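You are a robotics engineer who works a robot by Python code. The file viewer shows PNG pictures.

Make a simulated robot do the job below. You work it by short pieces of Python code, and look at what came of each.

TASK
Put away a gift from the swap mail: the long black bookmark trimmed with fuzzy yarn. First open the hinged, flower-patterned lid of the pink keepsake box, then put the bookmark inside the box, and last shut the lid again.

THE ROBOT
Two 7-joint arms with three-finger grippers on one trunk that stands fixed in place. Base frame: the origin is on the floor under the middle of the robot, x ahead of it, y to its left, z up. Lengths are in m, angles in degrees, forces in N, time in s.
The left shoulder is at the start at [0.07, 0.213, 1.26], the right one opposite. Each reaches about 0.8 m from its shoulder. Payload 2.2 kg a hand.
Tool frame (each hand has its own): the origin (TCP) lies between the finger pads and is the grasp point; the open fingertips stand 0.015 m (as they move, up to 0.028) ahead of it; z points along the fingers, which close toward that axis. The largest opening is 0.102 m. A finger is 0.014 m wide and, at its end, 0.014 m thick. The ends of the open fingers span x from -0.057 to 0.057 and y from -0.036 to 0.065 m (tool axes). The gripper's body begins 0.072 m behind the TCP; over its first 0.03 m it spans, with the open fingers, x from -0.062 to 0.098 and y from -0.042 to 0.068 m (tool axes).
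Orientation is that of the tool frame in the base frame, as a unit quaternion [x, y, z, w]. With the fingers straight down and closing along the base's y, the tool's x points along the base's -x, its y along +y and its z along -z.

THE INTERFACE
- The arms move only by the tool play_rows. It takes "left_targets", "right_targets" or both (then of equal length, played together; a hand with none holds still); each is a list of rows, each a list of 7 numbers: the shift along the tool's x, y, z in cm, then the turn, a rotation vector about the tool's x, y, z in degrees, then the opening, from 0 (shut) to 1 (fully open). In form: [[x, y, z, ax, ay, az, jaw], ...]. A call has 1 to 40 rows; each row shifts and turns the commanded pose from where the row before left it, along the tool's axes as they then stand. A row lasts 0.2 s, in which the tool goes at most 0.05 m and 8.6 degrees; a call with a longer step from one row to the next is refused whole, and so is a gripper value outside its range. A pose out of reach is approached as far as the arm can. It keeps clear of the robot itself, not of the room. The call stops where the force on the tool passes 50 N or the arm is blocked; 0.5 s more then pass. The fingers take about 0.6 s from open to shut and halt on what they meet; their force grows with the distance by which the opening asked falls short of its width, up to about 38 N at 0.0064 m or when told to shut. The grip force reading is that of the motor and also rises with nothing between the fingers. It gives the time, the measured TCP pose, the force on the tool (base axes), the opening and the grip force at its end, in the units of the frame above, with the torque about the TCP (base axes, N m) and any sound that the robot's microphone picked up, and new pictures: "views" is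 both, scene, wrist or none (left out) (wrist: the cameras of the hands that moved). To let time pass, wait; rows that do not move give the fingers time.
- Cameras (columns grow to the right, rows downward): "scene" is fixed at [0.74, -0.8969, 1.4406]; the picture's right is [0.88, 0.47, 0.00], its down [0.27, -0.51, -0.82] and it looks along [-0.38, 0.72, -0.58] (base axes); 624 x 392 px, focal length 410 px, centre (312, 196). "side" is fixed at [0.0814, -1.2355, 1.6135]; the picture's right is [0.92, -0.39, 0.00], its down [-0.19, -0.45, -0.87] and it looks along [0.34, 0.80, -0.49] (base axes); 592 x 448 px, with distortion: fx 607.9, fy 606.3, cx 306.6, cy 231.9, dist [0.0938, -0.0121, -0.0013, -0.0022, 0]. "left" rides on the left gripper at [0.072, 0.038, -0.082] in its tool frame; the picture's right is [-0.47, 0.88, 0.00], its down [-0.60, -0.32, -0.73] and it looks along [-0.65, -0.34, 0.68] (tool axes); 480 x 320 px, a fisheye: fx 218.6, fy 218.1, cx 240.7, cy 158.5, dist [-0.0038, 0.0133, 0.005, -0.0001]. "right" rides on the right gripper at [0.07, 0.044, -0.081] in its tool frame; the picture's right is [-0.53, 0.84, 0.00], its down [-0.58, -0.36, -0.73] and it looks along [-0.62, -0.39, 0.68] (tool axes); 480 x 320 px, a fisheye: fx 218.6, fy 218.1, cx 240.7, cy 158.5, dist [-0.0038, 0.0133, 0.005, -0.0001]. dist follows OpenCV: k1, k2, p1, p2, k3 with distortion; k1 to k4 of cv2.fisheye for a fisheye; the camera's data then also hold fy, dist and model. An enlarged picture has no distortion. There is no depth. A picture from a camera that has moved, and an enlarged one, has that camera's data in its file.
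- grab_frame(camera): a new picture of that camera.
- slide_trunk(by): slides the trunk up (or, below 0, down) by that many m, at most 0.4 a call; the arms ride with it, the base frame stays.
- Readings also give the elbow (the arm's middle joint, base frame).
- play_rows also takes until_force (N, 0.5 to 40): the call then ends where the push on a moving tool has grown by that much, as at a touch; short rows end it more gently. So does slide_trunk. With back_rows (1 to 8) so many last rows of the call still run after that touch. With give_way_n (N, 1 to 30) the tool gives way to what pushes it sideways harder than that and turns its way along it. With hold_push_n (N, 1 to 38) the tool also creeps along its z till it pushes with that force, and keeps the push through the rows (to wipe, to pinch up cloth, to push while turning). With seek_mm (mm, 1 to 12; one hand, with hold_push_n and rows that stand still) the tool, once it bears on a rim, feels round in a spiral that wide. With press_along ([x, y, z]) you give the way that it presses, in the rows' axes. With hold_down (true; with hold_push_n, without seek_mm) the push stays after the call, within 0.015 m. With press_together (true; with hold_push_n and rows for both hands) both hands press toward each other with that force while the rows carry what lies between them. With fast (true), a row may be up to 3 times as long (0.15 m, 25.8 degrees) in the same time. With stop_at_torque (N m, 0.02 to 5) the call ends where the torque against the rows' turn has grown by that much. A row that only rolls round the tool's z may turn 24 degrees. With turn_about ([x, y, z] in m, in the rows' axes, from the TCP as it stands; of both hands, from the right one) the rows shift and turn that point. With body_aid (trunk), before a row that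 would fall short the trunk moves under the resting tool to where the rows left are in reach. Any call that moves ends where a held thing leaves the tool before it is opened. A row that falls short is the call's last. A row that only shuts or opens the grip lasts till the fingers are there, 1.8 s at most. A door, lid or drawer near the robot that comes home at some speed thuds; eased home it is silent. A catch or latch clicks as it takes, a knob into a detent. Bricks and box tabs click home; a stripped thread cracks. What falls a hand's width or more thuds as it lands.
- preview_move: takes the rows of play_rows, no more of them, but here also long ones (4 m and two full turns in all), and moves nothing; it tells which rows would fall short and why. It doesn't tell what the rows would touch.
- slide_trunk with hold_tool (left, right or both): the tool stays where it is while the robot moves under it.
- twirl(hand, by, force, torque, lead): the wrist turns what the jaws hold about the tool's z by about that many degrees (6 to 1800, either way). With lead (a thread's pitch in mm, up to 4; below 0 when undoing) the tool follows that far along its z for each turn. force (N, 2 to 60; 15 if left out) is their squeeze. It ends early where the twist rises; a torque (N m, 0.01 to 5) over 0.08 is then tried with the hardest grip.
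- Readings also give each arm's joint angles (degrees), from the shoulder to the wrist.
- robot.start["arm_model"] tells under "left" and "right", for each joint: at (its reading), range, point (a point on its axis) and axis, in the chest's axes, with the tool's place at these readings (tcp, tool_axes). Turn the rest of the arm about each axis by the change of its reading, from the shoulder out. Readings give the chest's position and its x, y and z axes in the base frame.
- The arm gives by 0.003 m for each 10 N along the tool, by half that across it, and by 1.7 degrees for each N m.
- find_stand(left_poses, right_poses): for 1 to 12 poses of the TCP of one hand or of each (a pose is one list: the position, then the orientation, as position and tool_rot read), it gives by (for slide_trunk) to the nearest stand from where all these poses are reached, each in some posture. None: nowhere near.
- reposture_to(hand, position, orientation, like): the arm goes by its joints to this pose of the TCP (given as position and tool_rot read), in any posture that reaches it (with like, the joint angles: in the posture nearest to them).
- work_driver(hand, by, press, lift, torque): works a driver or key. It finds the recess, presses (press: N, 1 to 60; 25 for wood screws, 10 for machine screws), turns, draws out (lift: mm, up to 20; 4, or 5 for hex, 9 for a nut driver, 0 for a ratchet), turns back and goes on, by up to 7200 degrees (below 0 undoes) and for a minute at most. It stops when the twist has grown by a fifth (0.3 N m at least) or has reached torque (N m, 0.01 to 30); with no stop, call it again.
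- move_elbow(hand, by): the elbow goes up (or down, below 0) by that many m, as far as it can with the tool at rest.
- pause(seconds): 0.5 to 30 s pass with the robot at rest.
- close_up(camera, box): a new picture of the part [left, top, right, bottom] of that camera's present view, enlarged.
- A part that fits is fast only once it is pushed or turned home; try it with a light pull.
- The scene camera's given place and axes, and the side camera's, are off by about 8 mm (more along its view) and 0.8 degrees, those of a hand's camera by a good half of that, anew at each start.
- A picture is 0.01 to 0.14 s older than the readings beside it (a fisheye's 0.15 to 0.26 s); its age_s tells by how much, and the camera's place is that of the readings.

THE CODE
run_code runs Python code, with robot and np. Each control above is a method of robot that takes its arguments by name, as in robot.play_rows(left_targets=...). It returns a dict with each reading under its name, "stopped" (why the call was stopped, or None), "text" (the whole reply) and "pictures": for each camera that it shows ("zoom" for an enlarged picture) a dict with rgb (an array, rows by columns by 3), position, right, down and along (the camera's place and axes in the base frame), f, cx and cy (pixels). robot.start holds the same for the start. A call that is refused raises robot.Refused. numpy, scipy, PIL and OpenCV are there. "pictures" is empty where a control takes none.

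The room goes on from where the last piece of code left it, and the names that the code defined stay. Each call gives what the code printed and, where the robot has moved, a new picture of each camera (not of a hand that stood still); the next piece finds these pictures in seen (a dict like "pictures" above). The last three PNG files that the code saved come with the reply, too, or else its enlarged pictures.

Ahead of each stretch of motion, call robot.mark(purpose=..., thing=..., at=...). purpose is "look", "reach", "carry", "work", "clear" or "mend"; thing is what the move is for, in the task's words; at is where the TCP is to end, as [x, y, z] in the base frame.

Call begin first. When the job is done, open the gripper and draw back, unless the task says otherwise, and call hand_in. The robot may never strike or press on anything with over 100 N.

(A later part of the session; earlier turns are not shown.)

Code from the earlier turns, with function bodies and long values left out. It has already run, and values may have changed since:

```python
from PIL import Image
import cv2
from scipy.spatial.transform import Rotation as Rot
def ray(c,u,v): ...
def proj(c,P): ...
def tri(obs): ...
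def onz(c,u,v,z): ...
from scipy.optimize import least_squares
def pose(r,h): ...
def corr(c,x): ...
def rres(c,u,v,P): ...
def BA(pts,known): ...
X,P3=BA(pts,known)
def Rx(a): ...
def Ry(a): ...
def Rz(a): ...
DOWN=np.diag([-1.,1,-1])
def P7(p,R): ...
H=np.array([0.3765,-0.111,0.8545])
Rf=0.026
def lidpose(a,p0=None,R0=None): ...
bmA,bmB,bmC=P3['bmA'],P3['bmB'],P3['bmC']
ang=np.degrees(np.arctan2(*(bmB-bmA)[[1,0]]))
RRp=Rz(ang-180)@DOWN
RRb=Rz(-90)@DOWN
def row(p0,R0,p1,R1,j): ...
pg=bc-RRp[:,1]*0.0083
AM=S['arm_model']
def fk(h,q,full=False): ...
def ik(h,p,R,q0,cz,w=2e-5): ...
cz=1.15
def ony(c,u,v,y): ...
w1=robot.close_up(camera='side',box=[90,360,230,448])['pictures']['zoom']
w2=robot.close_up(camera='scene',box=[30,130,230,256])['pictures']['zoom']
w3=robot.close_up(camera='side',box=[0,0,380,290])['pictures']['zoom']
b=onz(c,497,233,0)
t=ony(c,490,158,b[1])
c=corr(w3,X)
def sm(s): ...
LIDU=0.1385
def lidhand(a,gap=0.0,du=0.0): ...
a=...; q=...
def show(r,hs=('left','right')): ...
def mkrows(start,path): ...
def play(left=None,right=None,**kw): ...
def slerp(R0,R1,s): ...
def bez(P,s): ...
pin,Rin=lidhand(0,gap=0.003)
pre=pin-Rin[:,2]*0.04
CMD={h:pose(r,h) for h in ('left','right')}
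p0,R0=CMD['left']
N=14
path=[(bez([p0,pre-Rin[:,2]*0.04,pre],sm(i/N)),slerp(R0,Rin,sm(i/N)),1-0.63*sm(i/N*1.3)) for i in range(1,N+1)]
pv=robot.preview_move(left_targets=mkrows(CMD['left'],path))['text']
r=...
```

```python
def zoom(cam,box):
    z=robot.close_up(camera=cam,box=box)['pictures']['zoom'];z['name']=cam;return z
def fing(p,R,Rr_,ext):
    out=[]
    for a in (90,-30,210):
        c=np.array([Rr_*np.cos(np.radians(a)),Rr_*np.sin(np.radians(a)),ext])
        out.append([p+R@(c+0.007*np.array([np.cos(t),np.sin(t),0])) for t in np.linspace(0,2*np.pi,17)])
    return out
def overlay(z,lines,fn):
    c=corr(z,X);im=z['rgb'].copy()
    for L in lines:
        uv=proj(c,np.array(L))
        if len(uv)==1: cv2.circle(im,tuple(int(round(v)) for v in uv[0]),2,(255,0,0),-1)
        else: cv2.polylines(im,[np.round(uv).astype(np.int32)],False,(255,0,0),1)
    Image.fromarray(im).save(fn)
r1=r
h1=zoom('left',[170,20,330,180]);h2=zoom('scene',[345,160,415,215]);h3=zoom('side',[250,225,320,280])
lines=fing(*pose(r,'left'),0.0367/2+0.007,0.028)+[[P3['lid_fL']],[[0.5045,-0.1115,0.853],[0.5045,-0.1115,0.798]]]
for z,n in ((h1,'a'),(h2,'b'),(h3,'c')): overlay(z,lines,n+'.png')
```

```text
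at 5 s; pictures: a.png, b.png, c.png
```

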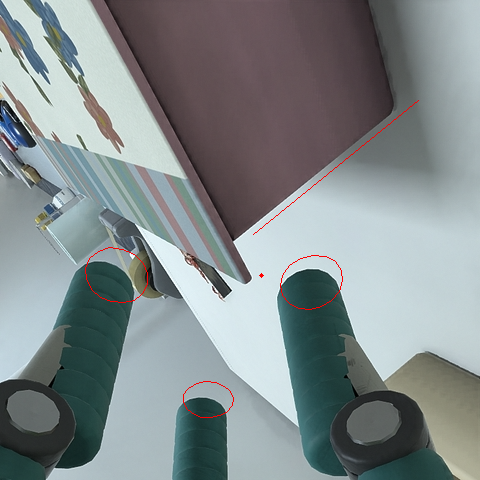

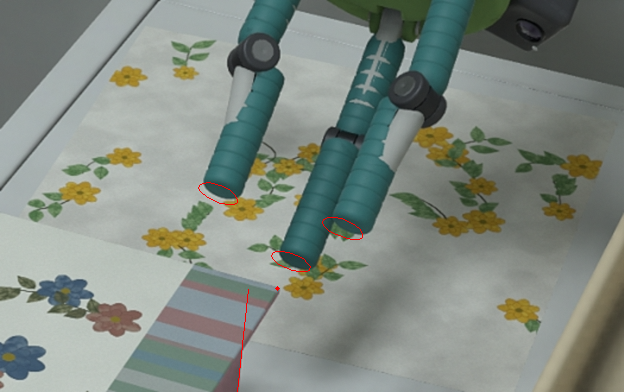

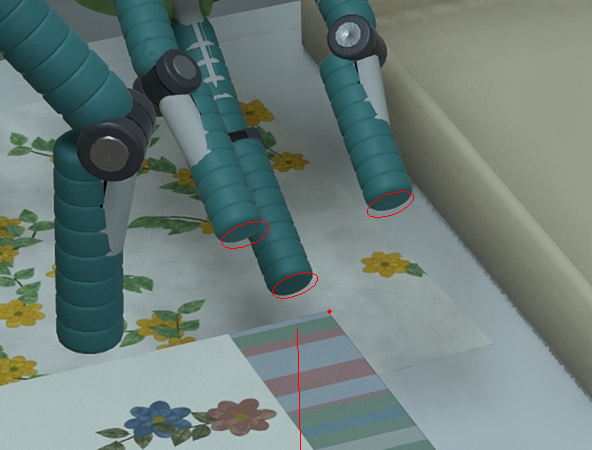

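```python
N=5
r=play(left=[(pre+(pin-pre)*sm(i/N),Rin,0.37) for i in range(1,N+1)])
h1=zoom('left',[170,20,330,180]);h2=zoom('scene',[340,170,410,225]);h3=zoom('side',[250,230,320,285])
```

```text
left err [-0.0005  0.0016  0.0006] [ 0.4108  0.2977 -0.1718]
time: 6.7
left_position: [0.513, -0.112, 0.8715]
left_tool_rot: [0.0, 0.868, -0.497, -0.003]
left_contact_force: [-0.6, 0.0, -0.7]
left_ft_torque: [0.0, 0.02, 0.02]
left_finger_gap: 0.0367
left_finger_force: 0.1
left_joint angles: [56.3, 17.0, -69.1, 74.7, 103.6, -47.6, 32.5]
left_elbow: [0.3219, 0.2755, 0.9937]
right_position: [0.298, -0.3733, 1.0736]
right_tool_rot: [0.0, 1.0, -0.001, -0.001]
right_contact_force: [-0.5, 0.0, 0.8]
right_ft_torque: [0.0, -0.02, -0.01]
right_finger_gap: 0.0998
right_finger_force: 0.0
right_joint angles: [52.5, 91.9, -22.5, 127.2, -69.8, 112.6, -139.9]
right_elbow: [0.0863, -0.517, 1.1701]
left joints allow a turn about the tool's z of: [200.0, -170.0]
trunk travel left (down, up): [-0.688, 0.252]
chest position: [-0.0002, 0.0004, 1.1495]
chest axes: [[1.0, 0.0, 0.0], [0.0, 1.0, 0.0001], [0.0, -0.0001, 1.0]]
at 7 s; pictures: scene, left, side, 040_zoom.png, 041_zoom.png, 042_zoom.png
```

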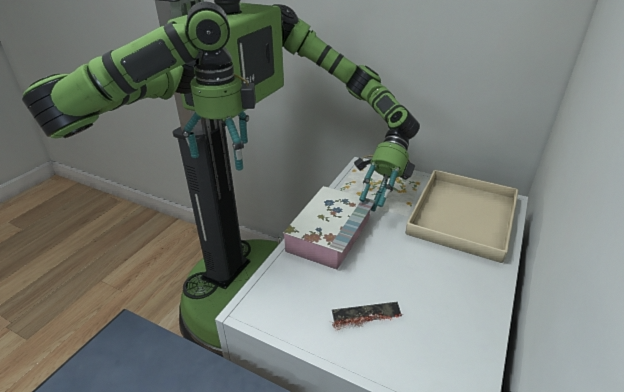

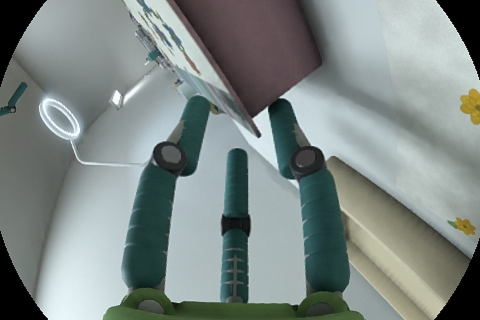

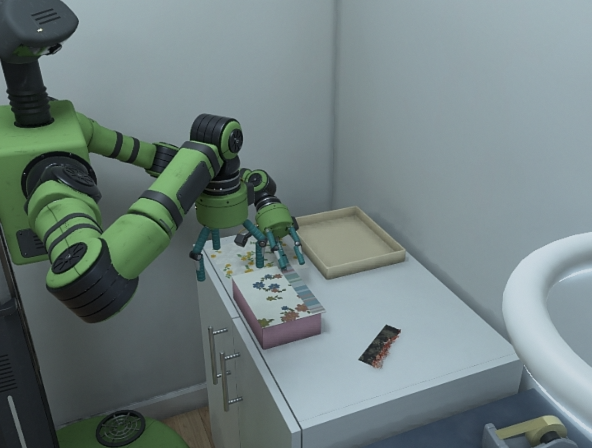

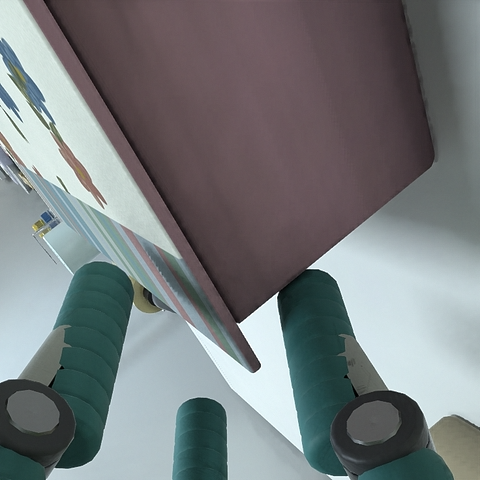

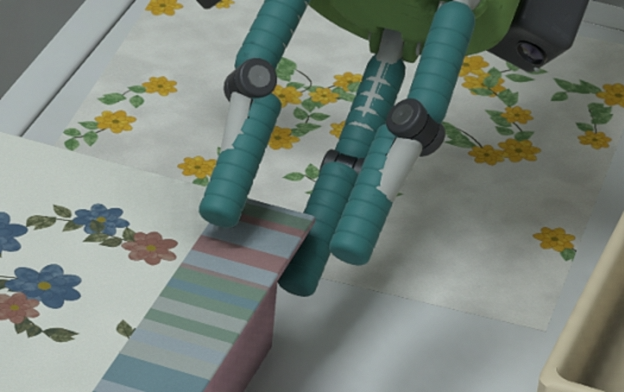

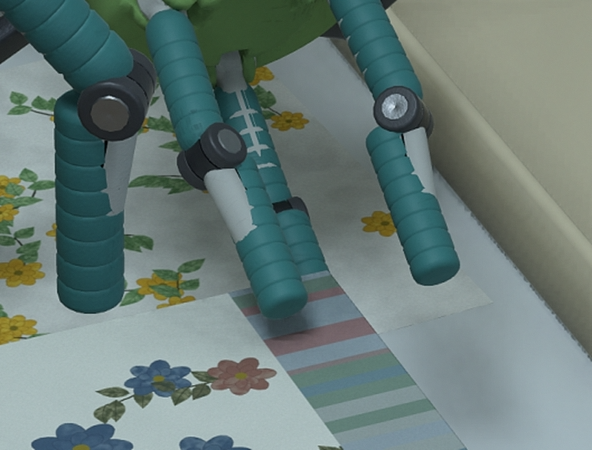

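```python
robot.mark(purpose='work',thing='lid of the pink keepsake box',at=[float(v) for v in lidhand(100)[0]])
angs=[0.5,3,7,12,18,25,32,39,46,53,60,66,70]
path=[(*lidhand(a),0.37) for a in angs]
pv=robot.preview_move(left_targets=mkrows(CMD['left'],path+[(*lidhand(a),0.37) for a in (77,84,91,98,104)]))['text'];print(pv)
r=play(left=path)
h2=zoom('scene',[240,110,400,275]);h3=zoom('side',[200,180,350,360])
```

```text
every row is in reach
left err [-0.0013  0.001   0.0003] [-0.0814  0.1258  0.1783]
time: 9.8
left_position: [0.403, -0.1097, 0.9899]
left_tool_rot: [0.532, 0.732, -0.319, 0.28]
left_contact_force: [-0.3, 0.3, 0.2]
left_ft_torque: [0.02, 0.01, -0.03]
left_finger_gap: 0.0367
left_finger_force: 0.0
left_joint angles: [72.0, 26.7, -75.1, 116.1, 77.0, -52.5, 14.2]
left_elbow: [0.3407, 0.324, 1.0718]
right_position: [0.298, -0.3731, 1.0736]
right_tool_rot: [0.0, 1.0, -0.001, -0.001]
right_contact_force: [-0.1, 0.1, 0.1]
right_ft_torque: [0.03, -0.01, 0.02]
right_finger_gap: 0.0998
right_finger_force: 0.1
right_joint angles: [52.4, 92.1, -22.7, 127.3, -69.9, 112.3, -140.0]
right_elbow: [0.087, -0.5144, 1.172]
left joints allow a turn about the tool's z of: [190.0, -180.0]
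trunk travel left (down, up): [-0.688, 0.252]
chest position: [0.0004, 0.0006, 1.1501]
chest axes: [[1.0, 0.0, -0.0001], [0.0, 1.0, -0.0001], [0.0001, 0.0001, 1.0]]
at 10 s; pictures: scene, left, side, 046_zoom.png, 047_zoom.png
```

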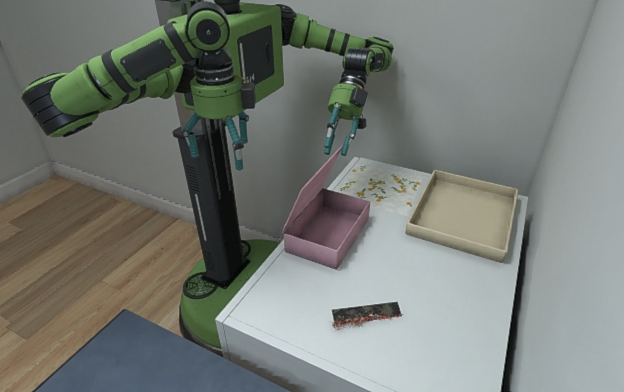

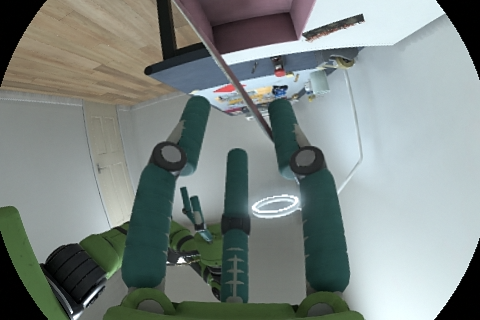

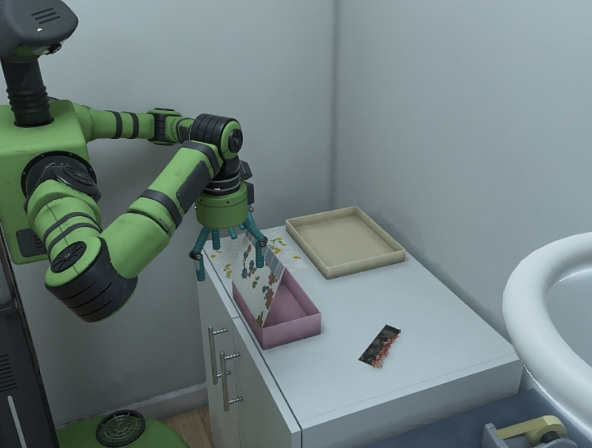

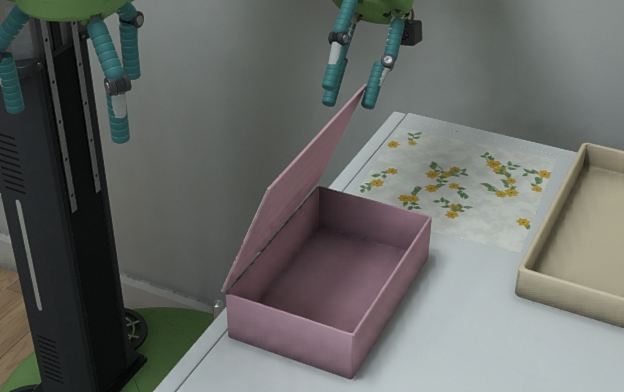

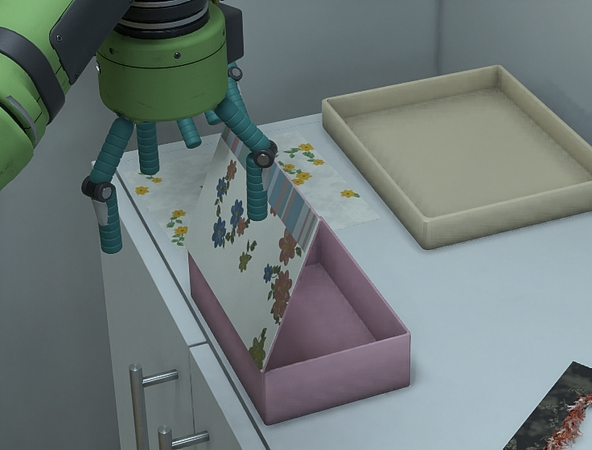

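```python
print(tri([(corr(h2,X),268,190),(corr(h3,X),302,249)]))
r=play(left=[(*lidhand(a),0.37) for a in (74,80,86,91,95,98,99)])
h2=zoom('scene',[240,110,400,275]);h3=zoom('side',[200,180,350,360]);h1=zoom('left',[150,0,330,180])
```

```text
(array([ 0.4147, -0.2999,  0.9619]), array([0.0079, 0.0079]))
left err [-0.0012  0.0016  0.    ] [ 0.2005  0.2382 -0.0085]
time: 11.6
left_position: [0.3341, -0.1082, 0.9896]
left_tool_rot: [0.662, 0.667, -0.104, 0.326]
left_contact_force: [-0.3, 0.0, -0.6]
left_ft_torque: [0.0, 0.0, 0.02]
left_finger_gap: 0.0367
left_finger_force: 0.0
left_joint angles: [83.6, 17.1, -84.3, 133.2, 55.5, -73.2, 29.1]
left_elbow: [0.3644, 0.2764, 1.119]
right_position: [0.2978, -0.3734, 1.0735]
right_tool_rot: [0.0, 1.0, -0.001, -0.001]
right_contact_force: [0.2, 0.1, -0.3]
right_ft_torque: [-0.03, 0.0, 0.03]
right_finger_gap: 0.0998
right_finger_force: 0.1
right_joint angles: [52.4, 92.1, -22.7, 127.3, -69.9, 112.4, -140.0]
right_elbow: [0.0882, -0.5141, 1.1706]
left joints allow a turn about the tool's z of: [330.0, -180.0]
trunk travel left (down, up): [-0.688, 0.252]
chest position: [0.0003, 0.0003, 1.1498]
chest axes: [[1.0, 0.0, 0.0], [0.0, 1.0, 0.0001], [0.0, -0.0001, 1.0]]
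at 12 s; pictures: scene, left, side, 050_zoom.png, 051_zoom.png, 052_zoom.png
```

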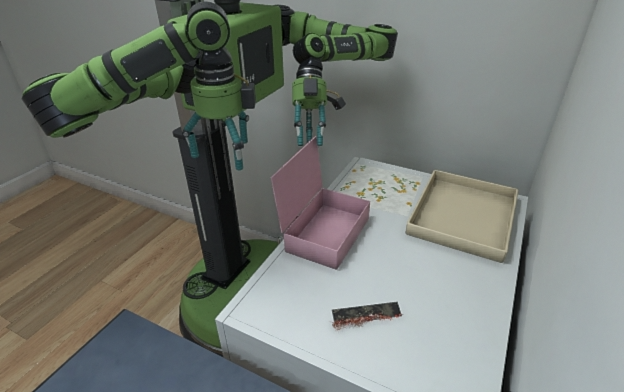

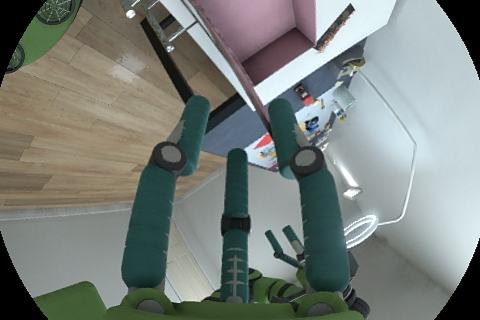

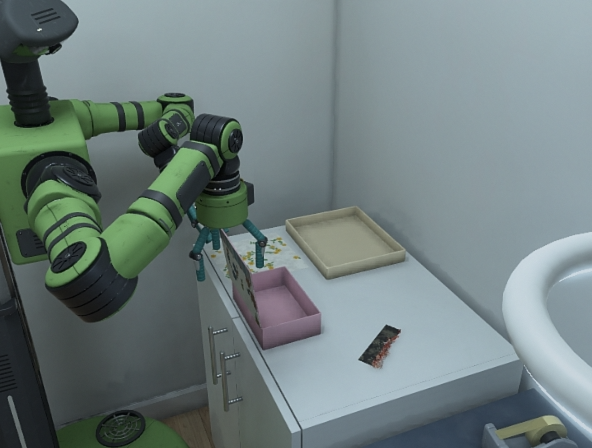

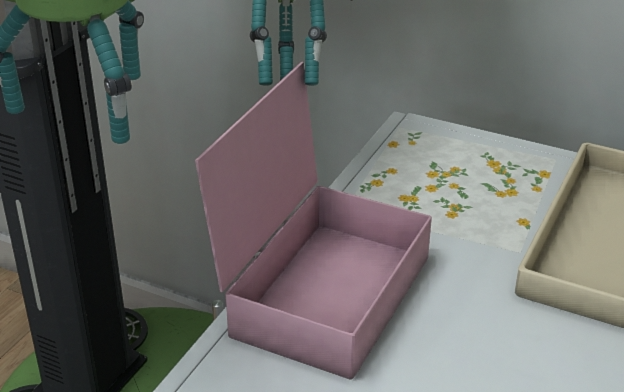

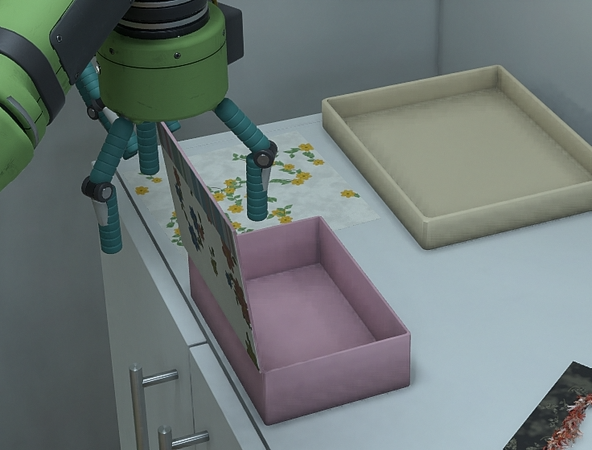

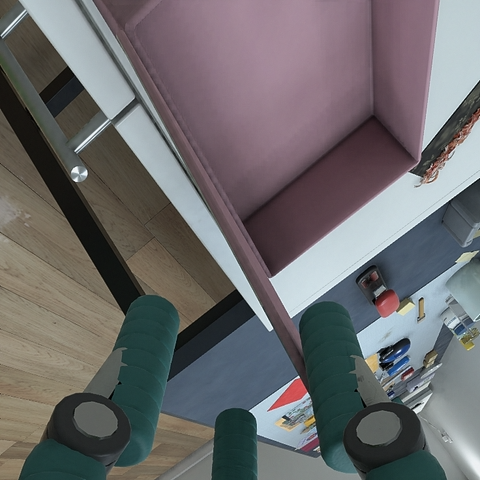

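```python
c2,c3=corr(h2,X),corr(h3,X)
for n,a,b in (('lid corner',(197,158),(236,234)),('rim hR',(227,294),(263,373)),('rim fR',(353,334),(411,333)),('rim fL',(432,216),(321,216)),):
    print(n,tri([(c2,*a),(c3,*b)]))
print('floor',ony(c2,320,226,-0.1145),ony(c3,319,263,-0.1135))
lidpts=np.array([[0.3765+u*np.cos(np.radians(98)),y,0.8545+u*np.sin(np.radians(98))] for u in np.linspace(0,0.14,15) for y in np.linspace(-0.313,-0.111,21)])
def segd(a,b):
    t=np.clip((lidpts-a)@(b-a)/((b-a)@(b-a)),0,1);return np.linalg.norm(lidpts-a-t[:,None]*(b-a),axis=1).min()
def clear(q,Rr_=0.058,cz=1.15):
    P,Q,pp=fk('right',q,True);c=np.array([0,0,cz]);P=P+c;pp=pp+c
    f=min(segd(P+Q@[Rr_*np.cos(a),Rr_*np.sin(a),0.028],P+Q@[(Rr_+.008)*np.cos(a),(Rr_+.008)*np.sin(a),-0.03]) for a in np.radians([90,-30,210]))-0.008
    return np.array([segd(pp[1],pp[3])-0.06,segd(pp[3],pp[5])-0.05,segd(pp[5],P-Q[:,2]*0.072)-0.05,f,segd(P+Q@[0.07,0.044,-0.08],P+Q@[0.08,0.05,-0.1])-0.025]).round(3),P,pp[3]
def ike(h,p,R,q0,ez,cz=1.15):
    rg=np.array(AM[h]['range']);c=np.array([0,0,cz])
    def f(q):
        P,Q,pp=fk(h,q,True);return np.concatenate([P+c-p,0.2*Rot.from_matrix(Q.T@R).as_rotvec(),[0.1*(pp[3][2]+cz-ez)]])
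    return least_squares(f,q0,bounds=(rg[:,0],rg[:,1])).x
q0=np.array(r['right_joint angles'])
pgp=pg+[0,0,0.07]
pbox=np.array([0.436,-0.222,0.832])
def carry(q):
    for s in np.linspace(0,1,11):
        p=bez([pg,pg+[0,0,0.13],pbox+[0.05,0,0.13],pbox+[0,0,0.08]],s)
        q,e,el=ik('right',p,slerp(RRp,RRb,sm(s)),q,cz)
        print('  ',q.round(0),round(e,4),*clear(q,0.035))
    q,e,el=ik('right',pbox,RRb,q,cz);print('  ',q.round(0),round(e,4),*clear(q,0.035))
qg=ike('right',pgp,RRp,np.array([67,33,-46,42,-125,94,-36.]),1.17)
print(qg)
for s in np.linspace(0,1,11): print(*clear(q0+(qg-q0)*s))
carry(qg)
print('rows')
q=q0.copy();p0=CMD['right'][0]
for s in np.linspace(0,1,11):
    q,e,el=ik('right',bez([p0,[0.55,-0.40,1.09],pg+[0,0,0.15],pg],s),Rz((ang-180)*s)@DOWN,q,cz);print(q.round(0),round(e,4),*clear(q))
```

```text
lid corner (array([ 0.3582, -0.3175,  0.9943]), array([0.0023, 0.0023]))
rim hR (array([ 0.3775, -0.3113,  0.8507]), array([0.0005, 0.0005]))
rim fR (array([ 0.5056, -0.3126,  0.8546]), array([0.0003, 0.0003]))
rim fL (array([ 0.5038, -0.1132,  0.8522]), array([0.0005, 0.0005]))
floor [ 0.3779 -0.1145  0.7986] [ 0.501  -0.1135  0.8   ]
[  97.9846   36.3919 -123.6106   45.0693  -64.3476   74.898   -32.4707]
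[0.266 0.251 0.123 0.07  0.181] [ 0.2979 -0.3728  1.0726] [ 0.0862 -0.5151  1.1709]
[0.253 0.225 0.093 0.033 0.144] [ 0.3302 -0.3593  1.0507] [ 0.1114 -0.5134  1.1518]
[0.237 0.197 0.066 0.028 0.112] [ 0.3627 -0.3444  1.0267] [ 0.1386 -0.508   1.1367]
[0.219 0.17  0.047 0.015 0.093] [ 0.3943 -0.329   1.0005] [ 0.1668 -0.4993  1.1259]
[0.198 0.147 0.046 0.001 0.094] [ 0.4241 -0.3148  0.9724] [ 0.1951 -0.4875  1.1198]
[0.177 0.128 0.062 0.034 0.118] [ 0.452  -0.3042  0.9435] [ 0.2227 -0.473   1.1182]
[0.157 0.115 0.084 0.067 0.155] [ 0.4786 -0.3002  0.9158] [ 0.2488 -0.4561  1.1211]
[0.14  0.109 0.106 0.08  0.191] [ 0.505  -0.3053  0.8925] [ 0.2727 -0.4373  1.1281]
[0.129 0.108 0.131 0.101 0.226] [ 0.5331 -0.3213  0.8777] [ 0.294  -0.4169  1.1389]
[0.125 0.115 0.161 0.132 0.261] [ 0.5645 -0.3481  0.877 ] [ 0.312  -0.3954  1.1531]
[0.128 0.127 0.197 0.174 0.301] [ 0.5996 -0.3834  0.896 ] [ 0.3266 -0.373   1.17  ]
   [  88.   33. -123.   38.  -63.   69.  -36.] 0.0 [0.083 0.081 0.188 0.187 0.292] [ 0.5996 -0.3834  0.826 ] [ 0.335  -0.3581  1.1272]
   [  94.   36. -124.   46.  -65.   71.  -33.] 0.0 [0.113 0.108 0.188 0.186 0.292] [ 0.5964 -0.3788  0.8613] [ 0.328  -0.372   1.1537]
   [ 100.   39. -124.   55.  -67.   72.  -32.] 0.0 [0.139 0.129 0.18  0.178 0.283] [ 0.5874 -0.3666  0.8897] [ 0.318  -0.3851  1.1767]
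   [ 105.   42. -125.   64.  -69.   73.  -32.] 0.0 [0.16  0.144 0.166 0.165 0.269] [ 0.5737 -0.3485  0.9114] [ 0.3071 -0.3964  1.1949]
   [ 108.   44. -125.   73.  -70.   74.  -32.] 0.0 [0.176 0.151 0.149 0.148 0.25 ] [ 0.5564 -0.3266  0.9268] [ 0.2967 -0.4055  1.2084]
   [ 111.   46. -124.   82.  -72.   74.  -33.] 0.0 [0.186 0.153 0.13  0.129 0.226] [ 0.5366 -0.3027  0.9365] [ 0.2881 -0.4122  1.2178]
   [ 113.   47. -124.   90.  -74.   74.  -34.] 0.0 [0.193 0.151 0.109 0.111 0.199] [ 0.5152 -0.2788  0.9408] [ 0.2819 -0.4168  1.2237]
   [ 114.   48. -124.   98.  -75.   73.  -35.] 0.0 [0.197 0.146 0.088 0.093 0.171] [ 0.4934 -0.2569  0.94  ] [ 0.2779 -0.4197  1.2268]
   [ 115.   48. -124.  104.  -77.   72.  -35.] 0.0 [0.199 0.137 0.066 0.074 0.142] [ 0.4722 -0.2388  0.9347] [ 0.2758 -0.4216  1.2275]
   [ 115.   49. -124.  109.  -79.   71.  -35.] 0.0 [0.199 0.123 0.045 0.056 0.117] [ 0.4527 -0.2265  0.9253] [ 0.2743 -0.4237  1.2259]
   [ 114.   49. -125.  113.  -82.   69.  -32.] 0.0 [0.198 0.104 0.027 0.038 0.097] [ 0.436 -0.222  0.912] [ 0.272  -0.4274  1.2216]
   [ 104.   46. -129.  110.  -91.   60.  -30.] 0.0 [0.164 0.043 0.016 0.031 0.086] [ 0.436 -0.222  0.832] [ 0.2917 -0.4165  1.1857]
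rows
[  53.   92.  -23.  127.  -70.  113. -140.] 0.0 [0.265 0.252 0.124 0.071 0.181] [ 0.2978 -0.3724  1.0733] [ 0.0869 -0.5151  1.1704]
[  97.   80.  -70.  113.  -78.  114. -129.] 0.0001 [0.242 0.234 0.117 0.052 0.143] [ 0.3675 -0.3794  1.0744] [ 0.1476 -0.5055  1.169 ]
[  96.   71.  -72.  100.  -84.  113. -120.] 0.0 [0.221 0.219 0.128 0.079 0.133] [ 0.426  -0.3841  1.0684] [ 0.1916 -0.4899  1.1714]
[  95.   64.  -74.   89.  -88.  110. -112.] 0.0 [0.2   0.203 0.143 0.084 0.147] [ 0.4742 -0.3869  1.0556] [ 0.226  -0.472   1.1715]
[  94.   58.  -76.   78.  -92.  107. -102.] 0.0 [0.18  0.185 0.158 0.108 0.174] [ 0.513  -0.3882  1.0367] [ 0.2534 -0.4537  1.1685]
[ 92.  53. -77.  69. -94. 104. -92.] 0.0 [0.161 0.166 0.171 0.137 0.204] [ 0.5433 -0.3882  1.0122] [ 0.2749 -0.4361  1.1621]
[ 89.  48. -78.  62. -96. 100. -81.] 0.0 [0.141 0.146 0.18  0.164 0.233] [ 0.566  -0.3874  0.9827] [ 0.2915 -0.4199  1.1523]
[ 86.  45. -78.  55. -97.  96. -69.] 0.0 [0.12  0.125 0.188 0.187 0.259] [ 0.5821 -0.3862  0.9487] [ 0.3038 -0.4056  1.1392]
[ 82.  42. -79.  50. -98.  91. -57.] 0.0 [0.099 0.102 0.193 0.192 0.278] [ 0.5924 -0.3849  0.9109] [ 0.3127 -0.3926  1.1233]
[ 79.  39. -79.  44. -99.  86. -45.] 0.0 [0.076 0.078 0.192 0.18  0.289] [ 0.598  -0.3838  0.8698] [ 0.319  -0.3799  1.1052]
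[  75.   35.  -79.   38. -100.   81.  -34.] 0.0 [0.051 0.052 0.188 0.167 0.292] [ 0.5996 -0.3834  0.826 ] [ 0.3242 -0.3649  1.0854]
at 12 s; pictures: none, as the robot has not moved
```

```python
robot.mark(purpose='reach',thing='black bookmark',at=[float(v) for v in pg])
p0,R0=CMD['right']
pgp=pg+[0,0,0.06]
def trap(N,k=3):
    v=np.array([min(1,(i+1)/(k+1),(N-i)/(k+1)) for i in range(N)]);return np.cumsum(v)/v.sum()
path=[(bez([p0,[0.55,-0.41,1.085],pg+[0,0,0.16],pgp],s),slerp(R0,RRp,s),1-0.27*sm(s*2)) for s in trap(21)]
pv=robot.preview_move(right_targets=mkrows(CMD['right'],path+[(pg,RRp,0.73)]))['text'];print(pv)
if 'every row' in pv:
    r=play(right=path)
    k1=zoom('right',[100,40,380,260])
```

```text
every row is in reach
right err [ 0.0004 -0.0016  0.0004] [ 0.1795 -0.1829  0.2255]
time: 16.5
left_position: [0.334, -0.1077, 0.9897]
left_tool_rot: [0.662, 0.667, -0.104, 0.326]
left_contact_force: [0.3, -0.2, -1.1]
left_ft_torque: [0.0, 0.0, 0.0]
left_finger_gap: 0.0367
left_finger_force: 0.1
left_joint angles: [83.6, 17.2, -84.4, 133.2, 55.5, -73.1, 29.1]
left_elbow: [0.3675, 0.2756, 1.1181]
right_position: [0.6, -0.385, 0.8864]
right_tool_rot: [0.951, 0.309, 0.002, -0.001]
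right_contact_force: [0.2, 0.7, -0.1]
right_ft_torque: [0.05, 0.02, 0.0]
right_finger_gap: 0.0717
right_finger_force: 0.1
right_joint angles: [79.3, 38.8, -76.5, 44.7, -100.5, 88.7, -31.0]
right_elbow: [0.3163, -0.3807, 1.1113]
right joints allow a turn about the tool's z of: [200.0, -140.0]
trunk travel left (down, up): [-0.688, 0.252]
chest position: [0.0003, 0.0004, 1.1502]
chest axes: [[1.0, 0.0, 0.0], [0.0, 1.0, 0.0001], [0.0, -0.0001, 1.0]]
at 16 s; pictures: scene, right, side, 056_zoom.png
```

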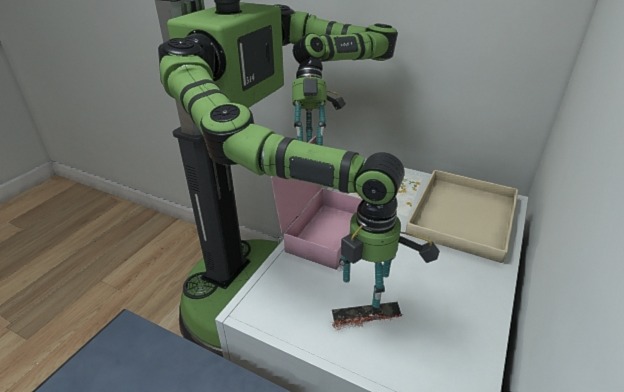

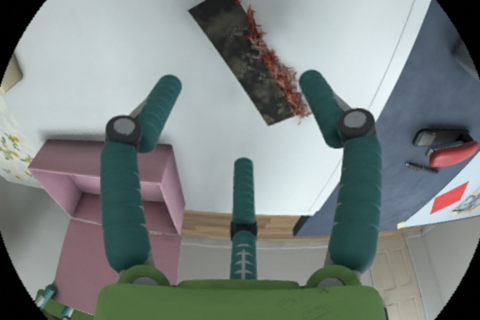

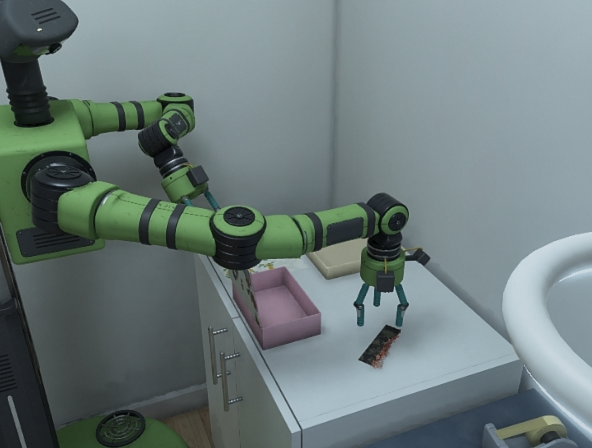

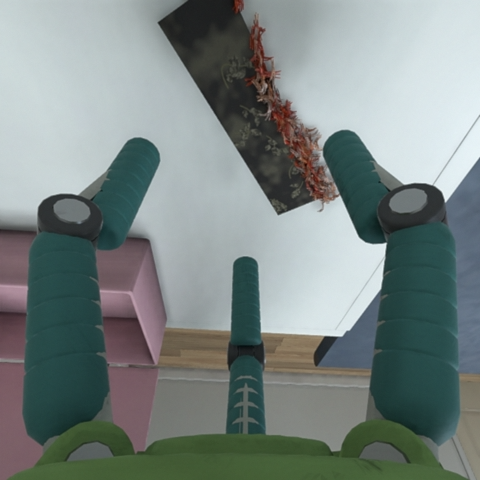

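```python
c=corr(k1,X);print(onz(c,278,214,0.799),bmA,onz(c,158,22,0.799),bmB)
k2=zoom('side',[340,285,425,375]);k3=zoom('scene',[315,260,425,335])
p,R=pose(r,'right')
lines=fing(p,R,0.0717/2+0.007,0.0245)+fing(p-[0,0,p[2]-0.0245-0.798],R,0.0717/2+0.007,0.0245)
for z,n in ((k1,'a'),(k2,'b'),(k3,'c')): overlay(z,lines,n+'.png')
carry(np.array(r['right_joint angles']))
```

```text
[ 0.5433 -0.4136  0.799 ] [ 0.5412 -0.414   0.7989] [ 0.6493 -0.341   0.799 ] [ 0.6487 -0.3365  0.7987]
   [  74.   35.  -77.   38. -101.   82.  -34.] 0.0 [0.049 0.05  0.188 0.187 0.292] [ 0.5996 -0.3834  0.826 ] [ 0.3239 -0.3646  1.0838]
   [  77.   39.  -77.   46. -101.   86.  -31.] 0.0 [0.071 0.072 0.188 0.186 0.292] [ 0.5964 -0.3788  0.8613] [ 0.3176 -0.3801  1.0985]
   [  79.   42.  -77.   55. -100.   90.  -30.] 0.0 [0.09  0.088 0.18  0.178 0.283] [ 0.5874 -0.3666  0.8897] [ 0.3091 -0.3947  1.1089]
   [ 80.  45. -76.  64. -99.  93. -30.] 0.0 [0.105 0.099 0.166 0.165 0.269] [ 0.5737 -0.3485  0.9114] [ 0.3003 -0.4071  1.1159]
   [ 81.  48. -76.  73. -98.  95. -30.] 0.0 [0.116 0.104 0.149 0.148 0.25 ] [ 0.5564 -0.3266  0.9268] [ 0.2923 -0.4169  1.1202]
   [ 81.  49. -76.  82. -97.  96. -31.] 0.0 [0.124 0.106 0.13  0.129 0.226] [ 0.5366 -0.3027  0.9365] [ 0.2859 -0.424   1.1223]
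   [ 81.  51. -76.  90. -96.  97. -32.] 0.0 [0.129 0.104 0.109 0.111 0.199] [ 0.5152 -0.2788  0.9408] [ 0.2811 -0.4288  1.1225]
   [ 80.  51. -76.  98. -95.  97. -33.] 0.0 [0.131 0.099 0.088 0.093 0.171] [ 0.4934 -0.2569  0.94  ] [ 0.2776 -0.432   1.121 ]
   [ 79.  52. -76. 104. -95.  97. -34.] 0.0 [0.132 0.093 0.066 0.074 0.142] [ 0.4722 -0.2388  0.9347] [ 0.2745 -0.4345  1.118 ]
   [ 78.  53. -77. 109. -96.  96. -33.] 0.0 [0.133 0.084 0.045 0.056 0.117] [ 0.4527 -0.2265  0.9253] [ 0.2705 -0.4374  1.1136]
   [ 76.  54. -77. 113. -97.  94. -32.] 0.0 [0.135 0.075 0.027 0.038 0.097] [ 0.436 -0.222  0.912] [ 0.2641 -0.4421  1.1083]
   [  68.   53.  -82.  110. -106.   85.  -33.] 0.0 [0.118 0.016 0.016 0.031 0.086] [ 0.436 -0.222  0.832] [ 0.2603 -0.4375  1.0772]
at 16 s; pictures: a.png, b.png, c.png
```

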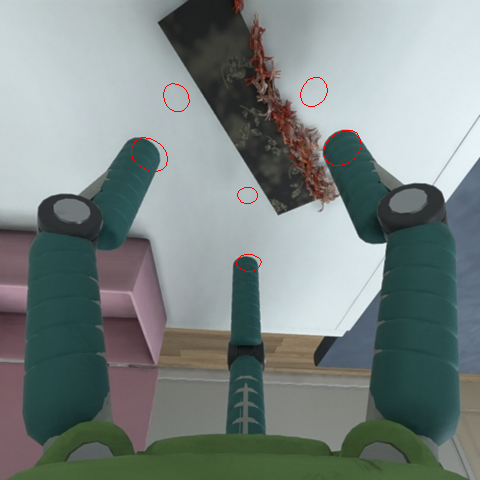

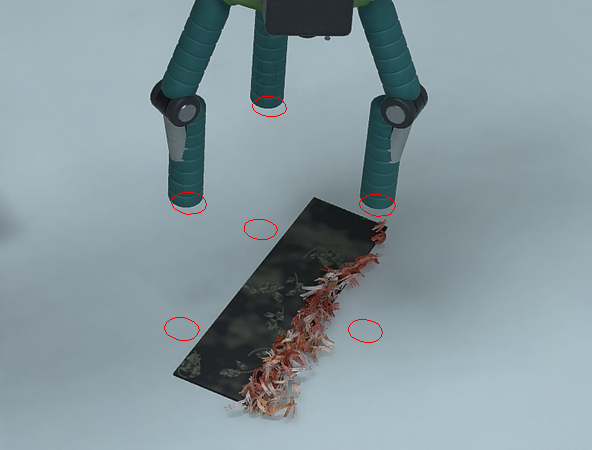

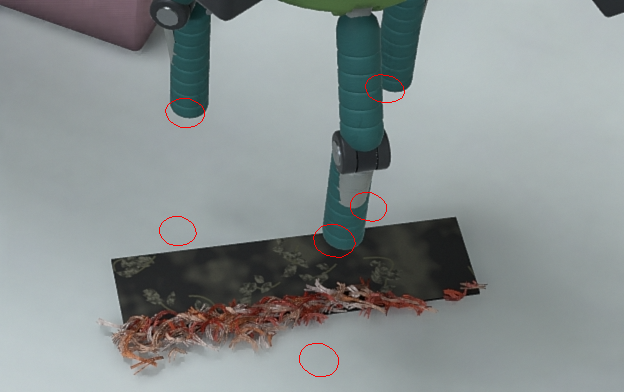

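```python
pt=np.array([0.5996,-0.3826,0.829])
p0=CMD['right'][0]
r=play(right=[(p0+(pt-p0)*s,RRp,0.73) for s in (0.15,0.45,0.75,0.93,1)])
r=play(right=[(pt-[0,0,0.0012*i],RRp,0.73) for i in range(1,13)],until_force=2.5)
k2=zoom('side',[345,305,420,375]);k3=zoom('scene',[320,280,415,340])
```

```text
right err [-0.0004 -0.0009 -0.0004] [ 0.1091  0.0352 -0.1369]
time: 17.8
left_position: [0.334, -0.1077, 0.9897]
left_tool_rot: [0.662, 0.667, -0.104, 0.326]
left_contact_force: [-0.4, 0.9, -0.4]
left_ft_torque: [0.0, 0.02, 0.01]
left_finger_gap: 0.0367
left_finger_force: 0.0
left_joint angles: [83.6, 17.2, -84.4, 133.2, 55.5, -73.1, 29.1]
left_elbow: [0.3675, 0.2756, 1.1181]
right_position: [0.5992, -0.3835, 0.8286]
right_tool_rot: [0.952, 0.306, 0.0, -0.001]
right_contact_force: [-0.3, -0.3, -0.3]
right_ft_torque: [0.02, 0.02, -0.02]
right_finger_gap: 0.0717
right_finger_force: 0.2
right_joint angles: [74.1, 36.0, -77.0, 39.3, -100.7, 82.3, -33.0]
right_elbow: [0.3223, -0.3675, 1.0869]
right joints allow a turn about the tool's z of: [200.0, -140.0]
trunk travel left (down, up): [-0.688, 0.252]
chest position: [0.0003, 0.0005, 1.1502]
chest axes: [[1.0, 0.0, 0.0], [0.0, 1.0, 0.0], [0.0, 0.0, 1.0]]
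right err [-0.0018  0.0003  0.009 ] [ 0.1091  0.0352 -0.1369]
time: 19.7
left_position: [0.3345, -0.1081, 0.9895]
left_tool_rot: [0.662, 0.667, -0.104, 0.326]
left_contact_force: [0.7, 0.0, -0.7]
left_ft_torque: [0.02, 0.04, -0.01]
left_finger_gap: 0.0367
left_finger_force: 0.1
left_joint angles: [83.6, 17.2, -84.4, 133.2, 55.5, -73.1, 29.1]
left_elbow: [0.3675, 0.2756, 1.1181]
right_position: [0.5978, -0.3823, 0.8236]
right_tool_rot: [0.952, 0.306, 0.0, -0.001]
right_contact_force: [-1.1, -0.4, 0.3]
right_ft_torque: [0.01, 0.0, 0.03]
right_finger_gap: 0.0717
right_finger_force: 0.2
right_joint angles: [73.7, 35.2, -77.1, 38.0, -100.7, 81.6, -33.5]
right_elbow: [0.3229, -0.3645, 1.0816]
right joints allow a turn about the tool's z of: [200.0, -140.0]
trunk travel left (down, up): [-0.688, 0.252]
chest position: [0.0002, 0.0005, 1.1502]
chest axes: [[1.0, 0.0, 0.0], [0.0, 1.0, 0.0], [0.0, 0.0, 1.0]]
stopped in row 7 (right hand): the force on the tool changed by as much as was asked; the commanded pose now lies on the row's line, as far along as the tool got
at 20 s; pictures: scene, right, side, 062_zoom.png, 063_zoom.png
```

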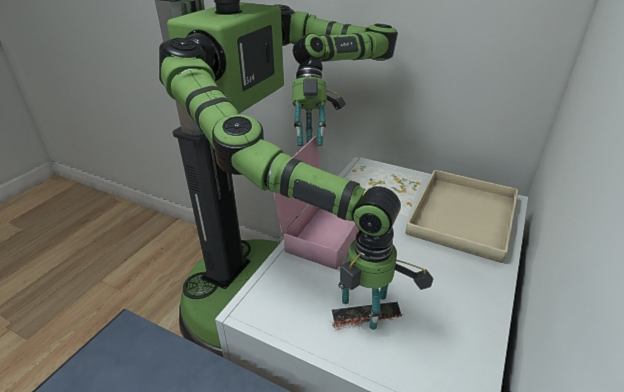

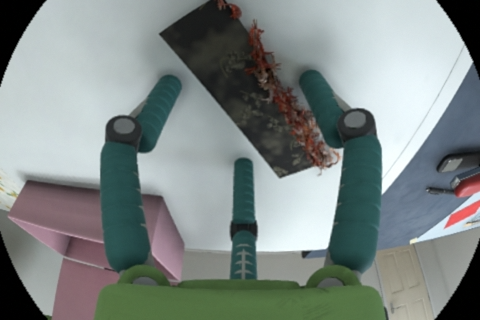

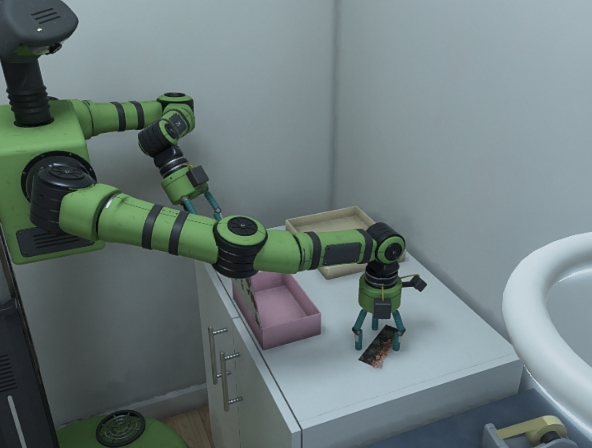

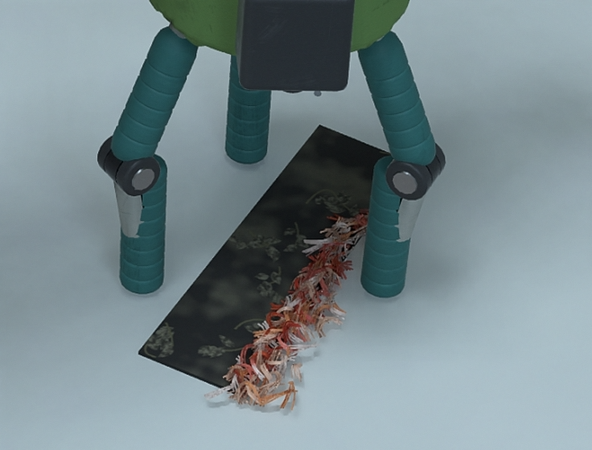

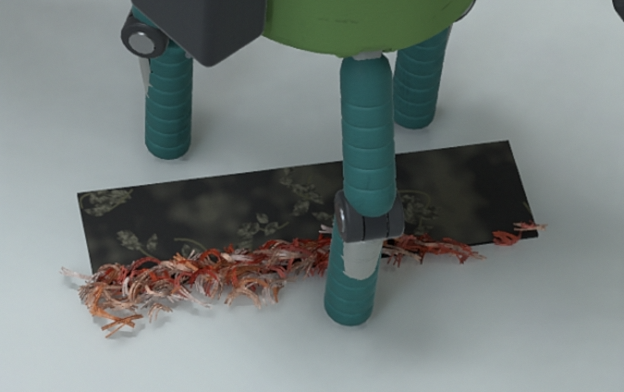

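```python
CMD['right']=(np.array([0.5996,-0.3826,0.8236]),RRp)
p0=CMD['right'][0]
r=play(right=[(p0,RRp,j) for j in (0.73,0.73,0.68,0.63,0.58,0.53,0.48,0.48,0.48)],hold_push_n=4)
k2=zoom('side',[345,305,420,375]);k3=zoom('scene',[320,280,415,340]);k1=zoom('right',[150,20,350,200])
```

```text
right err [-0.0003  0.0015  0.003 ] [ 0.      0.     -0.1369]
time: 22.5
left_position: [0.3342, -0.1079, 0.9898]
left_tool_rot: [0.662, 0.667, -0.103, 0.326]
left_contact_force: [0.4, -0.2, -0.3]
left_mean force: [0.07, -0.11, 0.13]
left_ft_torque: [0.01, 0.0, 0.06]
left_finger_gap: 0.0367
left_finger_force: 0.0
left_joint angles: [83.6, 17.2, -84.4, 133.2, 55.5, -73.1, 29.1]
left_elbow: [0.3675, 0.2756, 1.1181]
right_position: [0.5993, -0.3811, 0.8266]
right_tool_rot: [0.952, 0.306, 0.0, 0.0]
right_contact_force: [-0.3, -0.8, 3.8]
right_mean force: [-0.27, -0.12, 4.73]
right_ft_torque: [-0.02, 0.07, 0.04]
right_finger_gap: 0.0564
right_finger_force: 36.9
right_joint angles: [73.9, 35.3, -77.1, 38.2, -100.8, 81.8, -33.4]
right_elbow: [0.3245, -0.3673, 1.0857]
right joints allow a turn about the tool's z of: [200.0, -140.0]
trunk travel left (down, up): [-0.688, 0.252]
chest position: [-0.0001, 0.0004, 1.1506]
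chest axes: [[1.0, 0.0, 0.0005], [0.0, 1.0, -0.0003], [-0.0005, 0.0003, 1.0]]
at 23 s; pictures: scene, right, side, 066_zoom.png, 067_zoom.png, 068_zoom.png
```

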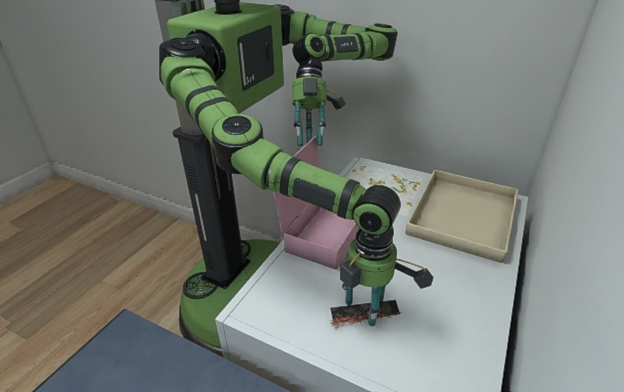

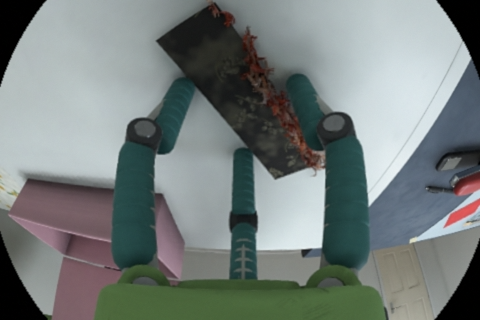

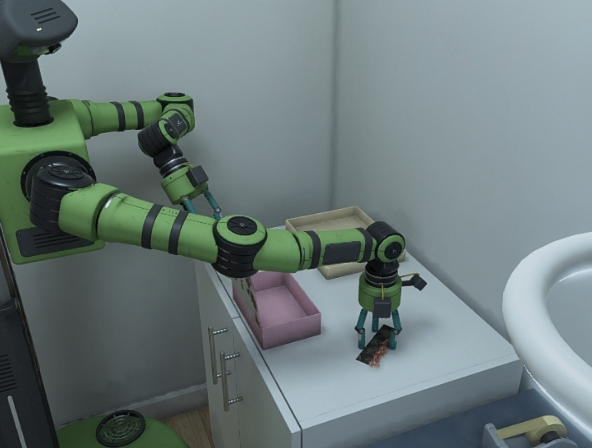

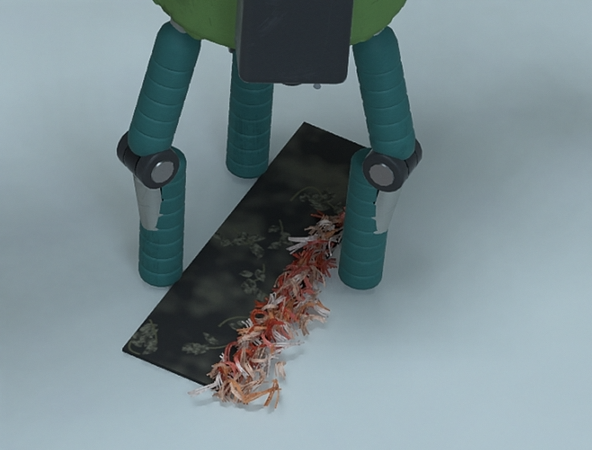

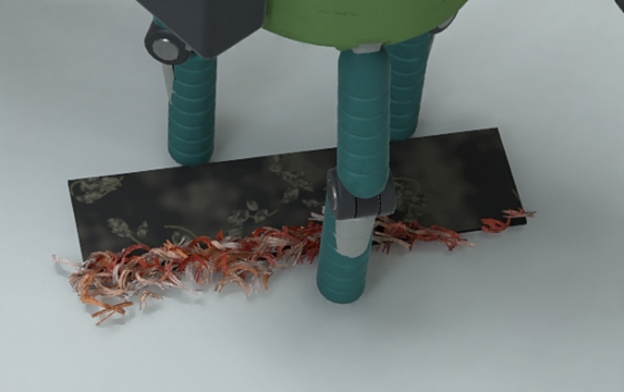

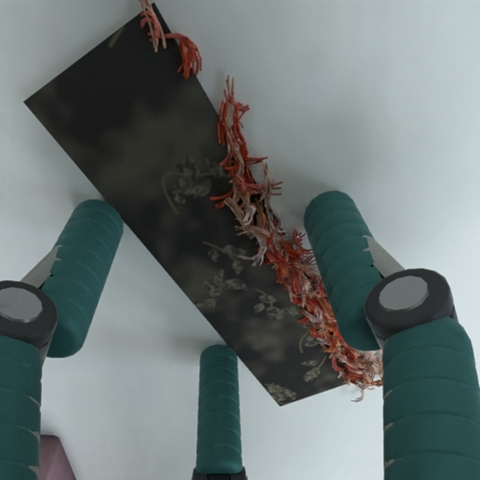

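```python
pbox=np.array([0.437,-0.218,0.829])
robot.mark(purpose='carry',thing='black bookmark',at=[float(v) for v in pbox])
CMD['right']=(np.array([0.5996,-0.382,0.8255]),RRp)
p0=CMD['right'][0]
r=play(right=[(p0+[0,0,z],RRp,0.48) for z in (0.002,0.007,0.016,0.027,0.035)])
k2=zoom('side',[345,295,420,375]);k3=zoom('scene',[320,270,415,340]);k1=zoom('right',[150,20,350,200])
```

```text
right err [-0.0014  0.0018 -0.0026] [ 0.      0.     -0.1369]
time: 24.1
left_position: [0.3347, -0.1081, 0.9896]
left_tool_rot: [0.662, 0.667, -0.104, 0.325]
left_contact_force: [0.7, 0.2, -0.6]
left_ft_torque: [0.04, -0.01, 0.02]
left_finger_gap: 0.0367
left_finger_force: 0.1
left_joint angles: [83.6, 17.2, -84.4, 133.2, 55.5, -73.1, 29.1]
left_elbow: [0.3675, 0.2756, 1.1181]
right_position: [0.5982, -0.3802, 0.8579]
right_tool_rot: [0.952, 0.306, 0.0, 0.0]
right_contact_force: [0.4, 0.1, 0.0]
right_ft_torque: [-0.01, -0.01, -0.01]
right_finger_gap: 0.0564
right_finger_force: 36.6
right_joint angles: [76.7, 37.8, -76.9, 43.2, -100.7, 85.7, -31.0]
right_elbow: [0.3197, -0.3723, 1.1021]
right joints allow a turn about the tool's z of: [200.0, -140.0]
trunk travel left (down, up): [-0.688, 0.252]
chest position: [0.0007, -0.0005, 1.1519]
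chest axes: [[1.0, 0.0, -0.0001], [0.0, 1.0, 0.0], [0.0001, 0.0, 1.0]]
at 24 s; pictures: scene, right, side, 071_zoom.png, 072_zoom.png, 073_zoom.png
```

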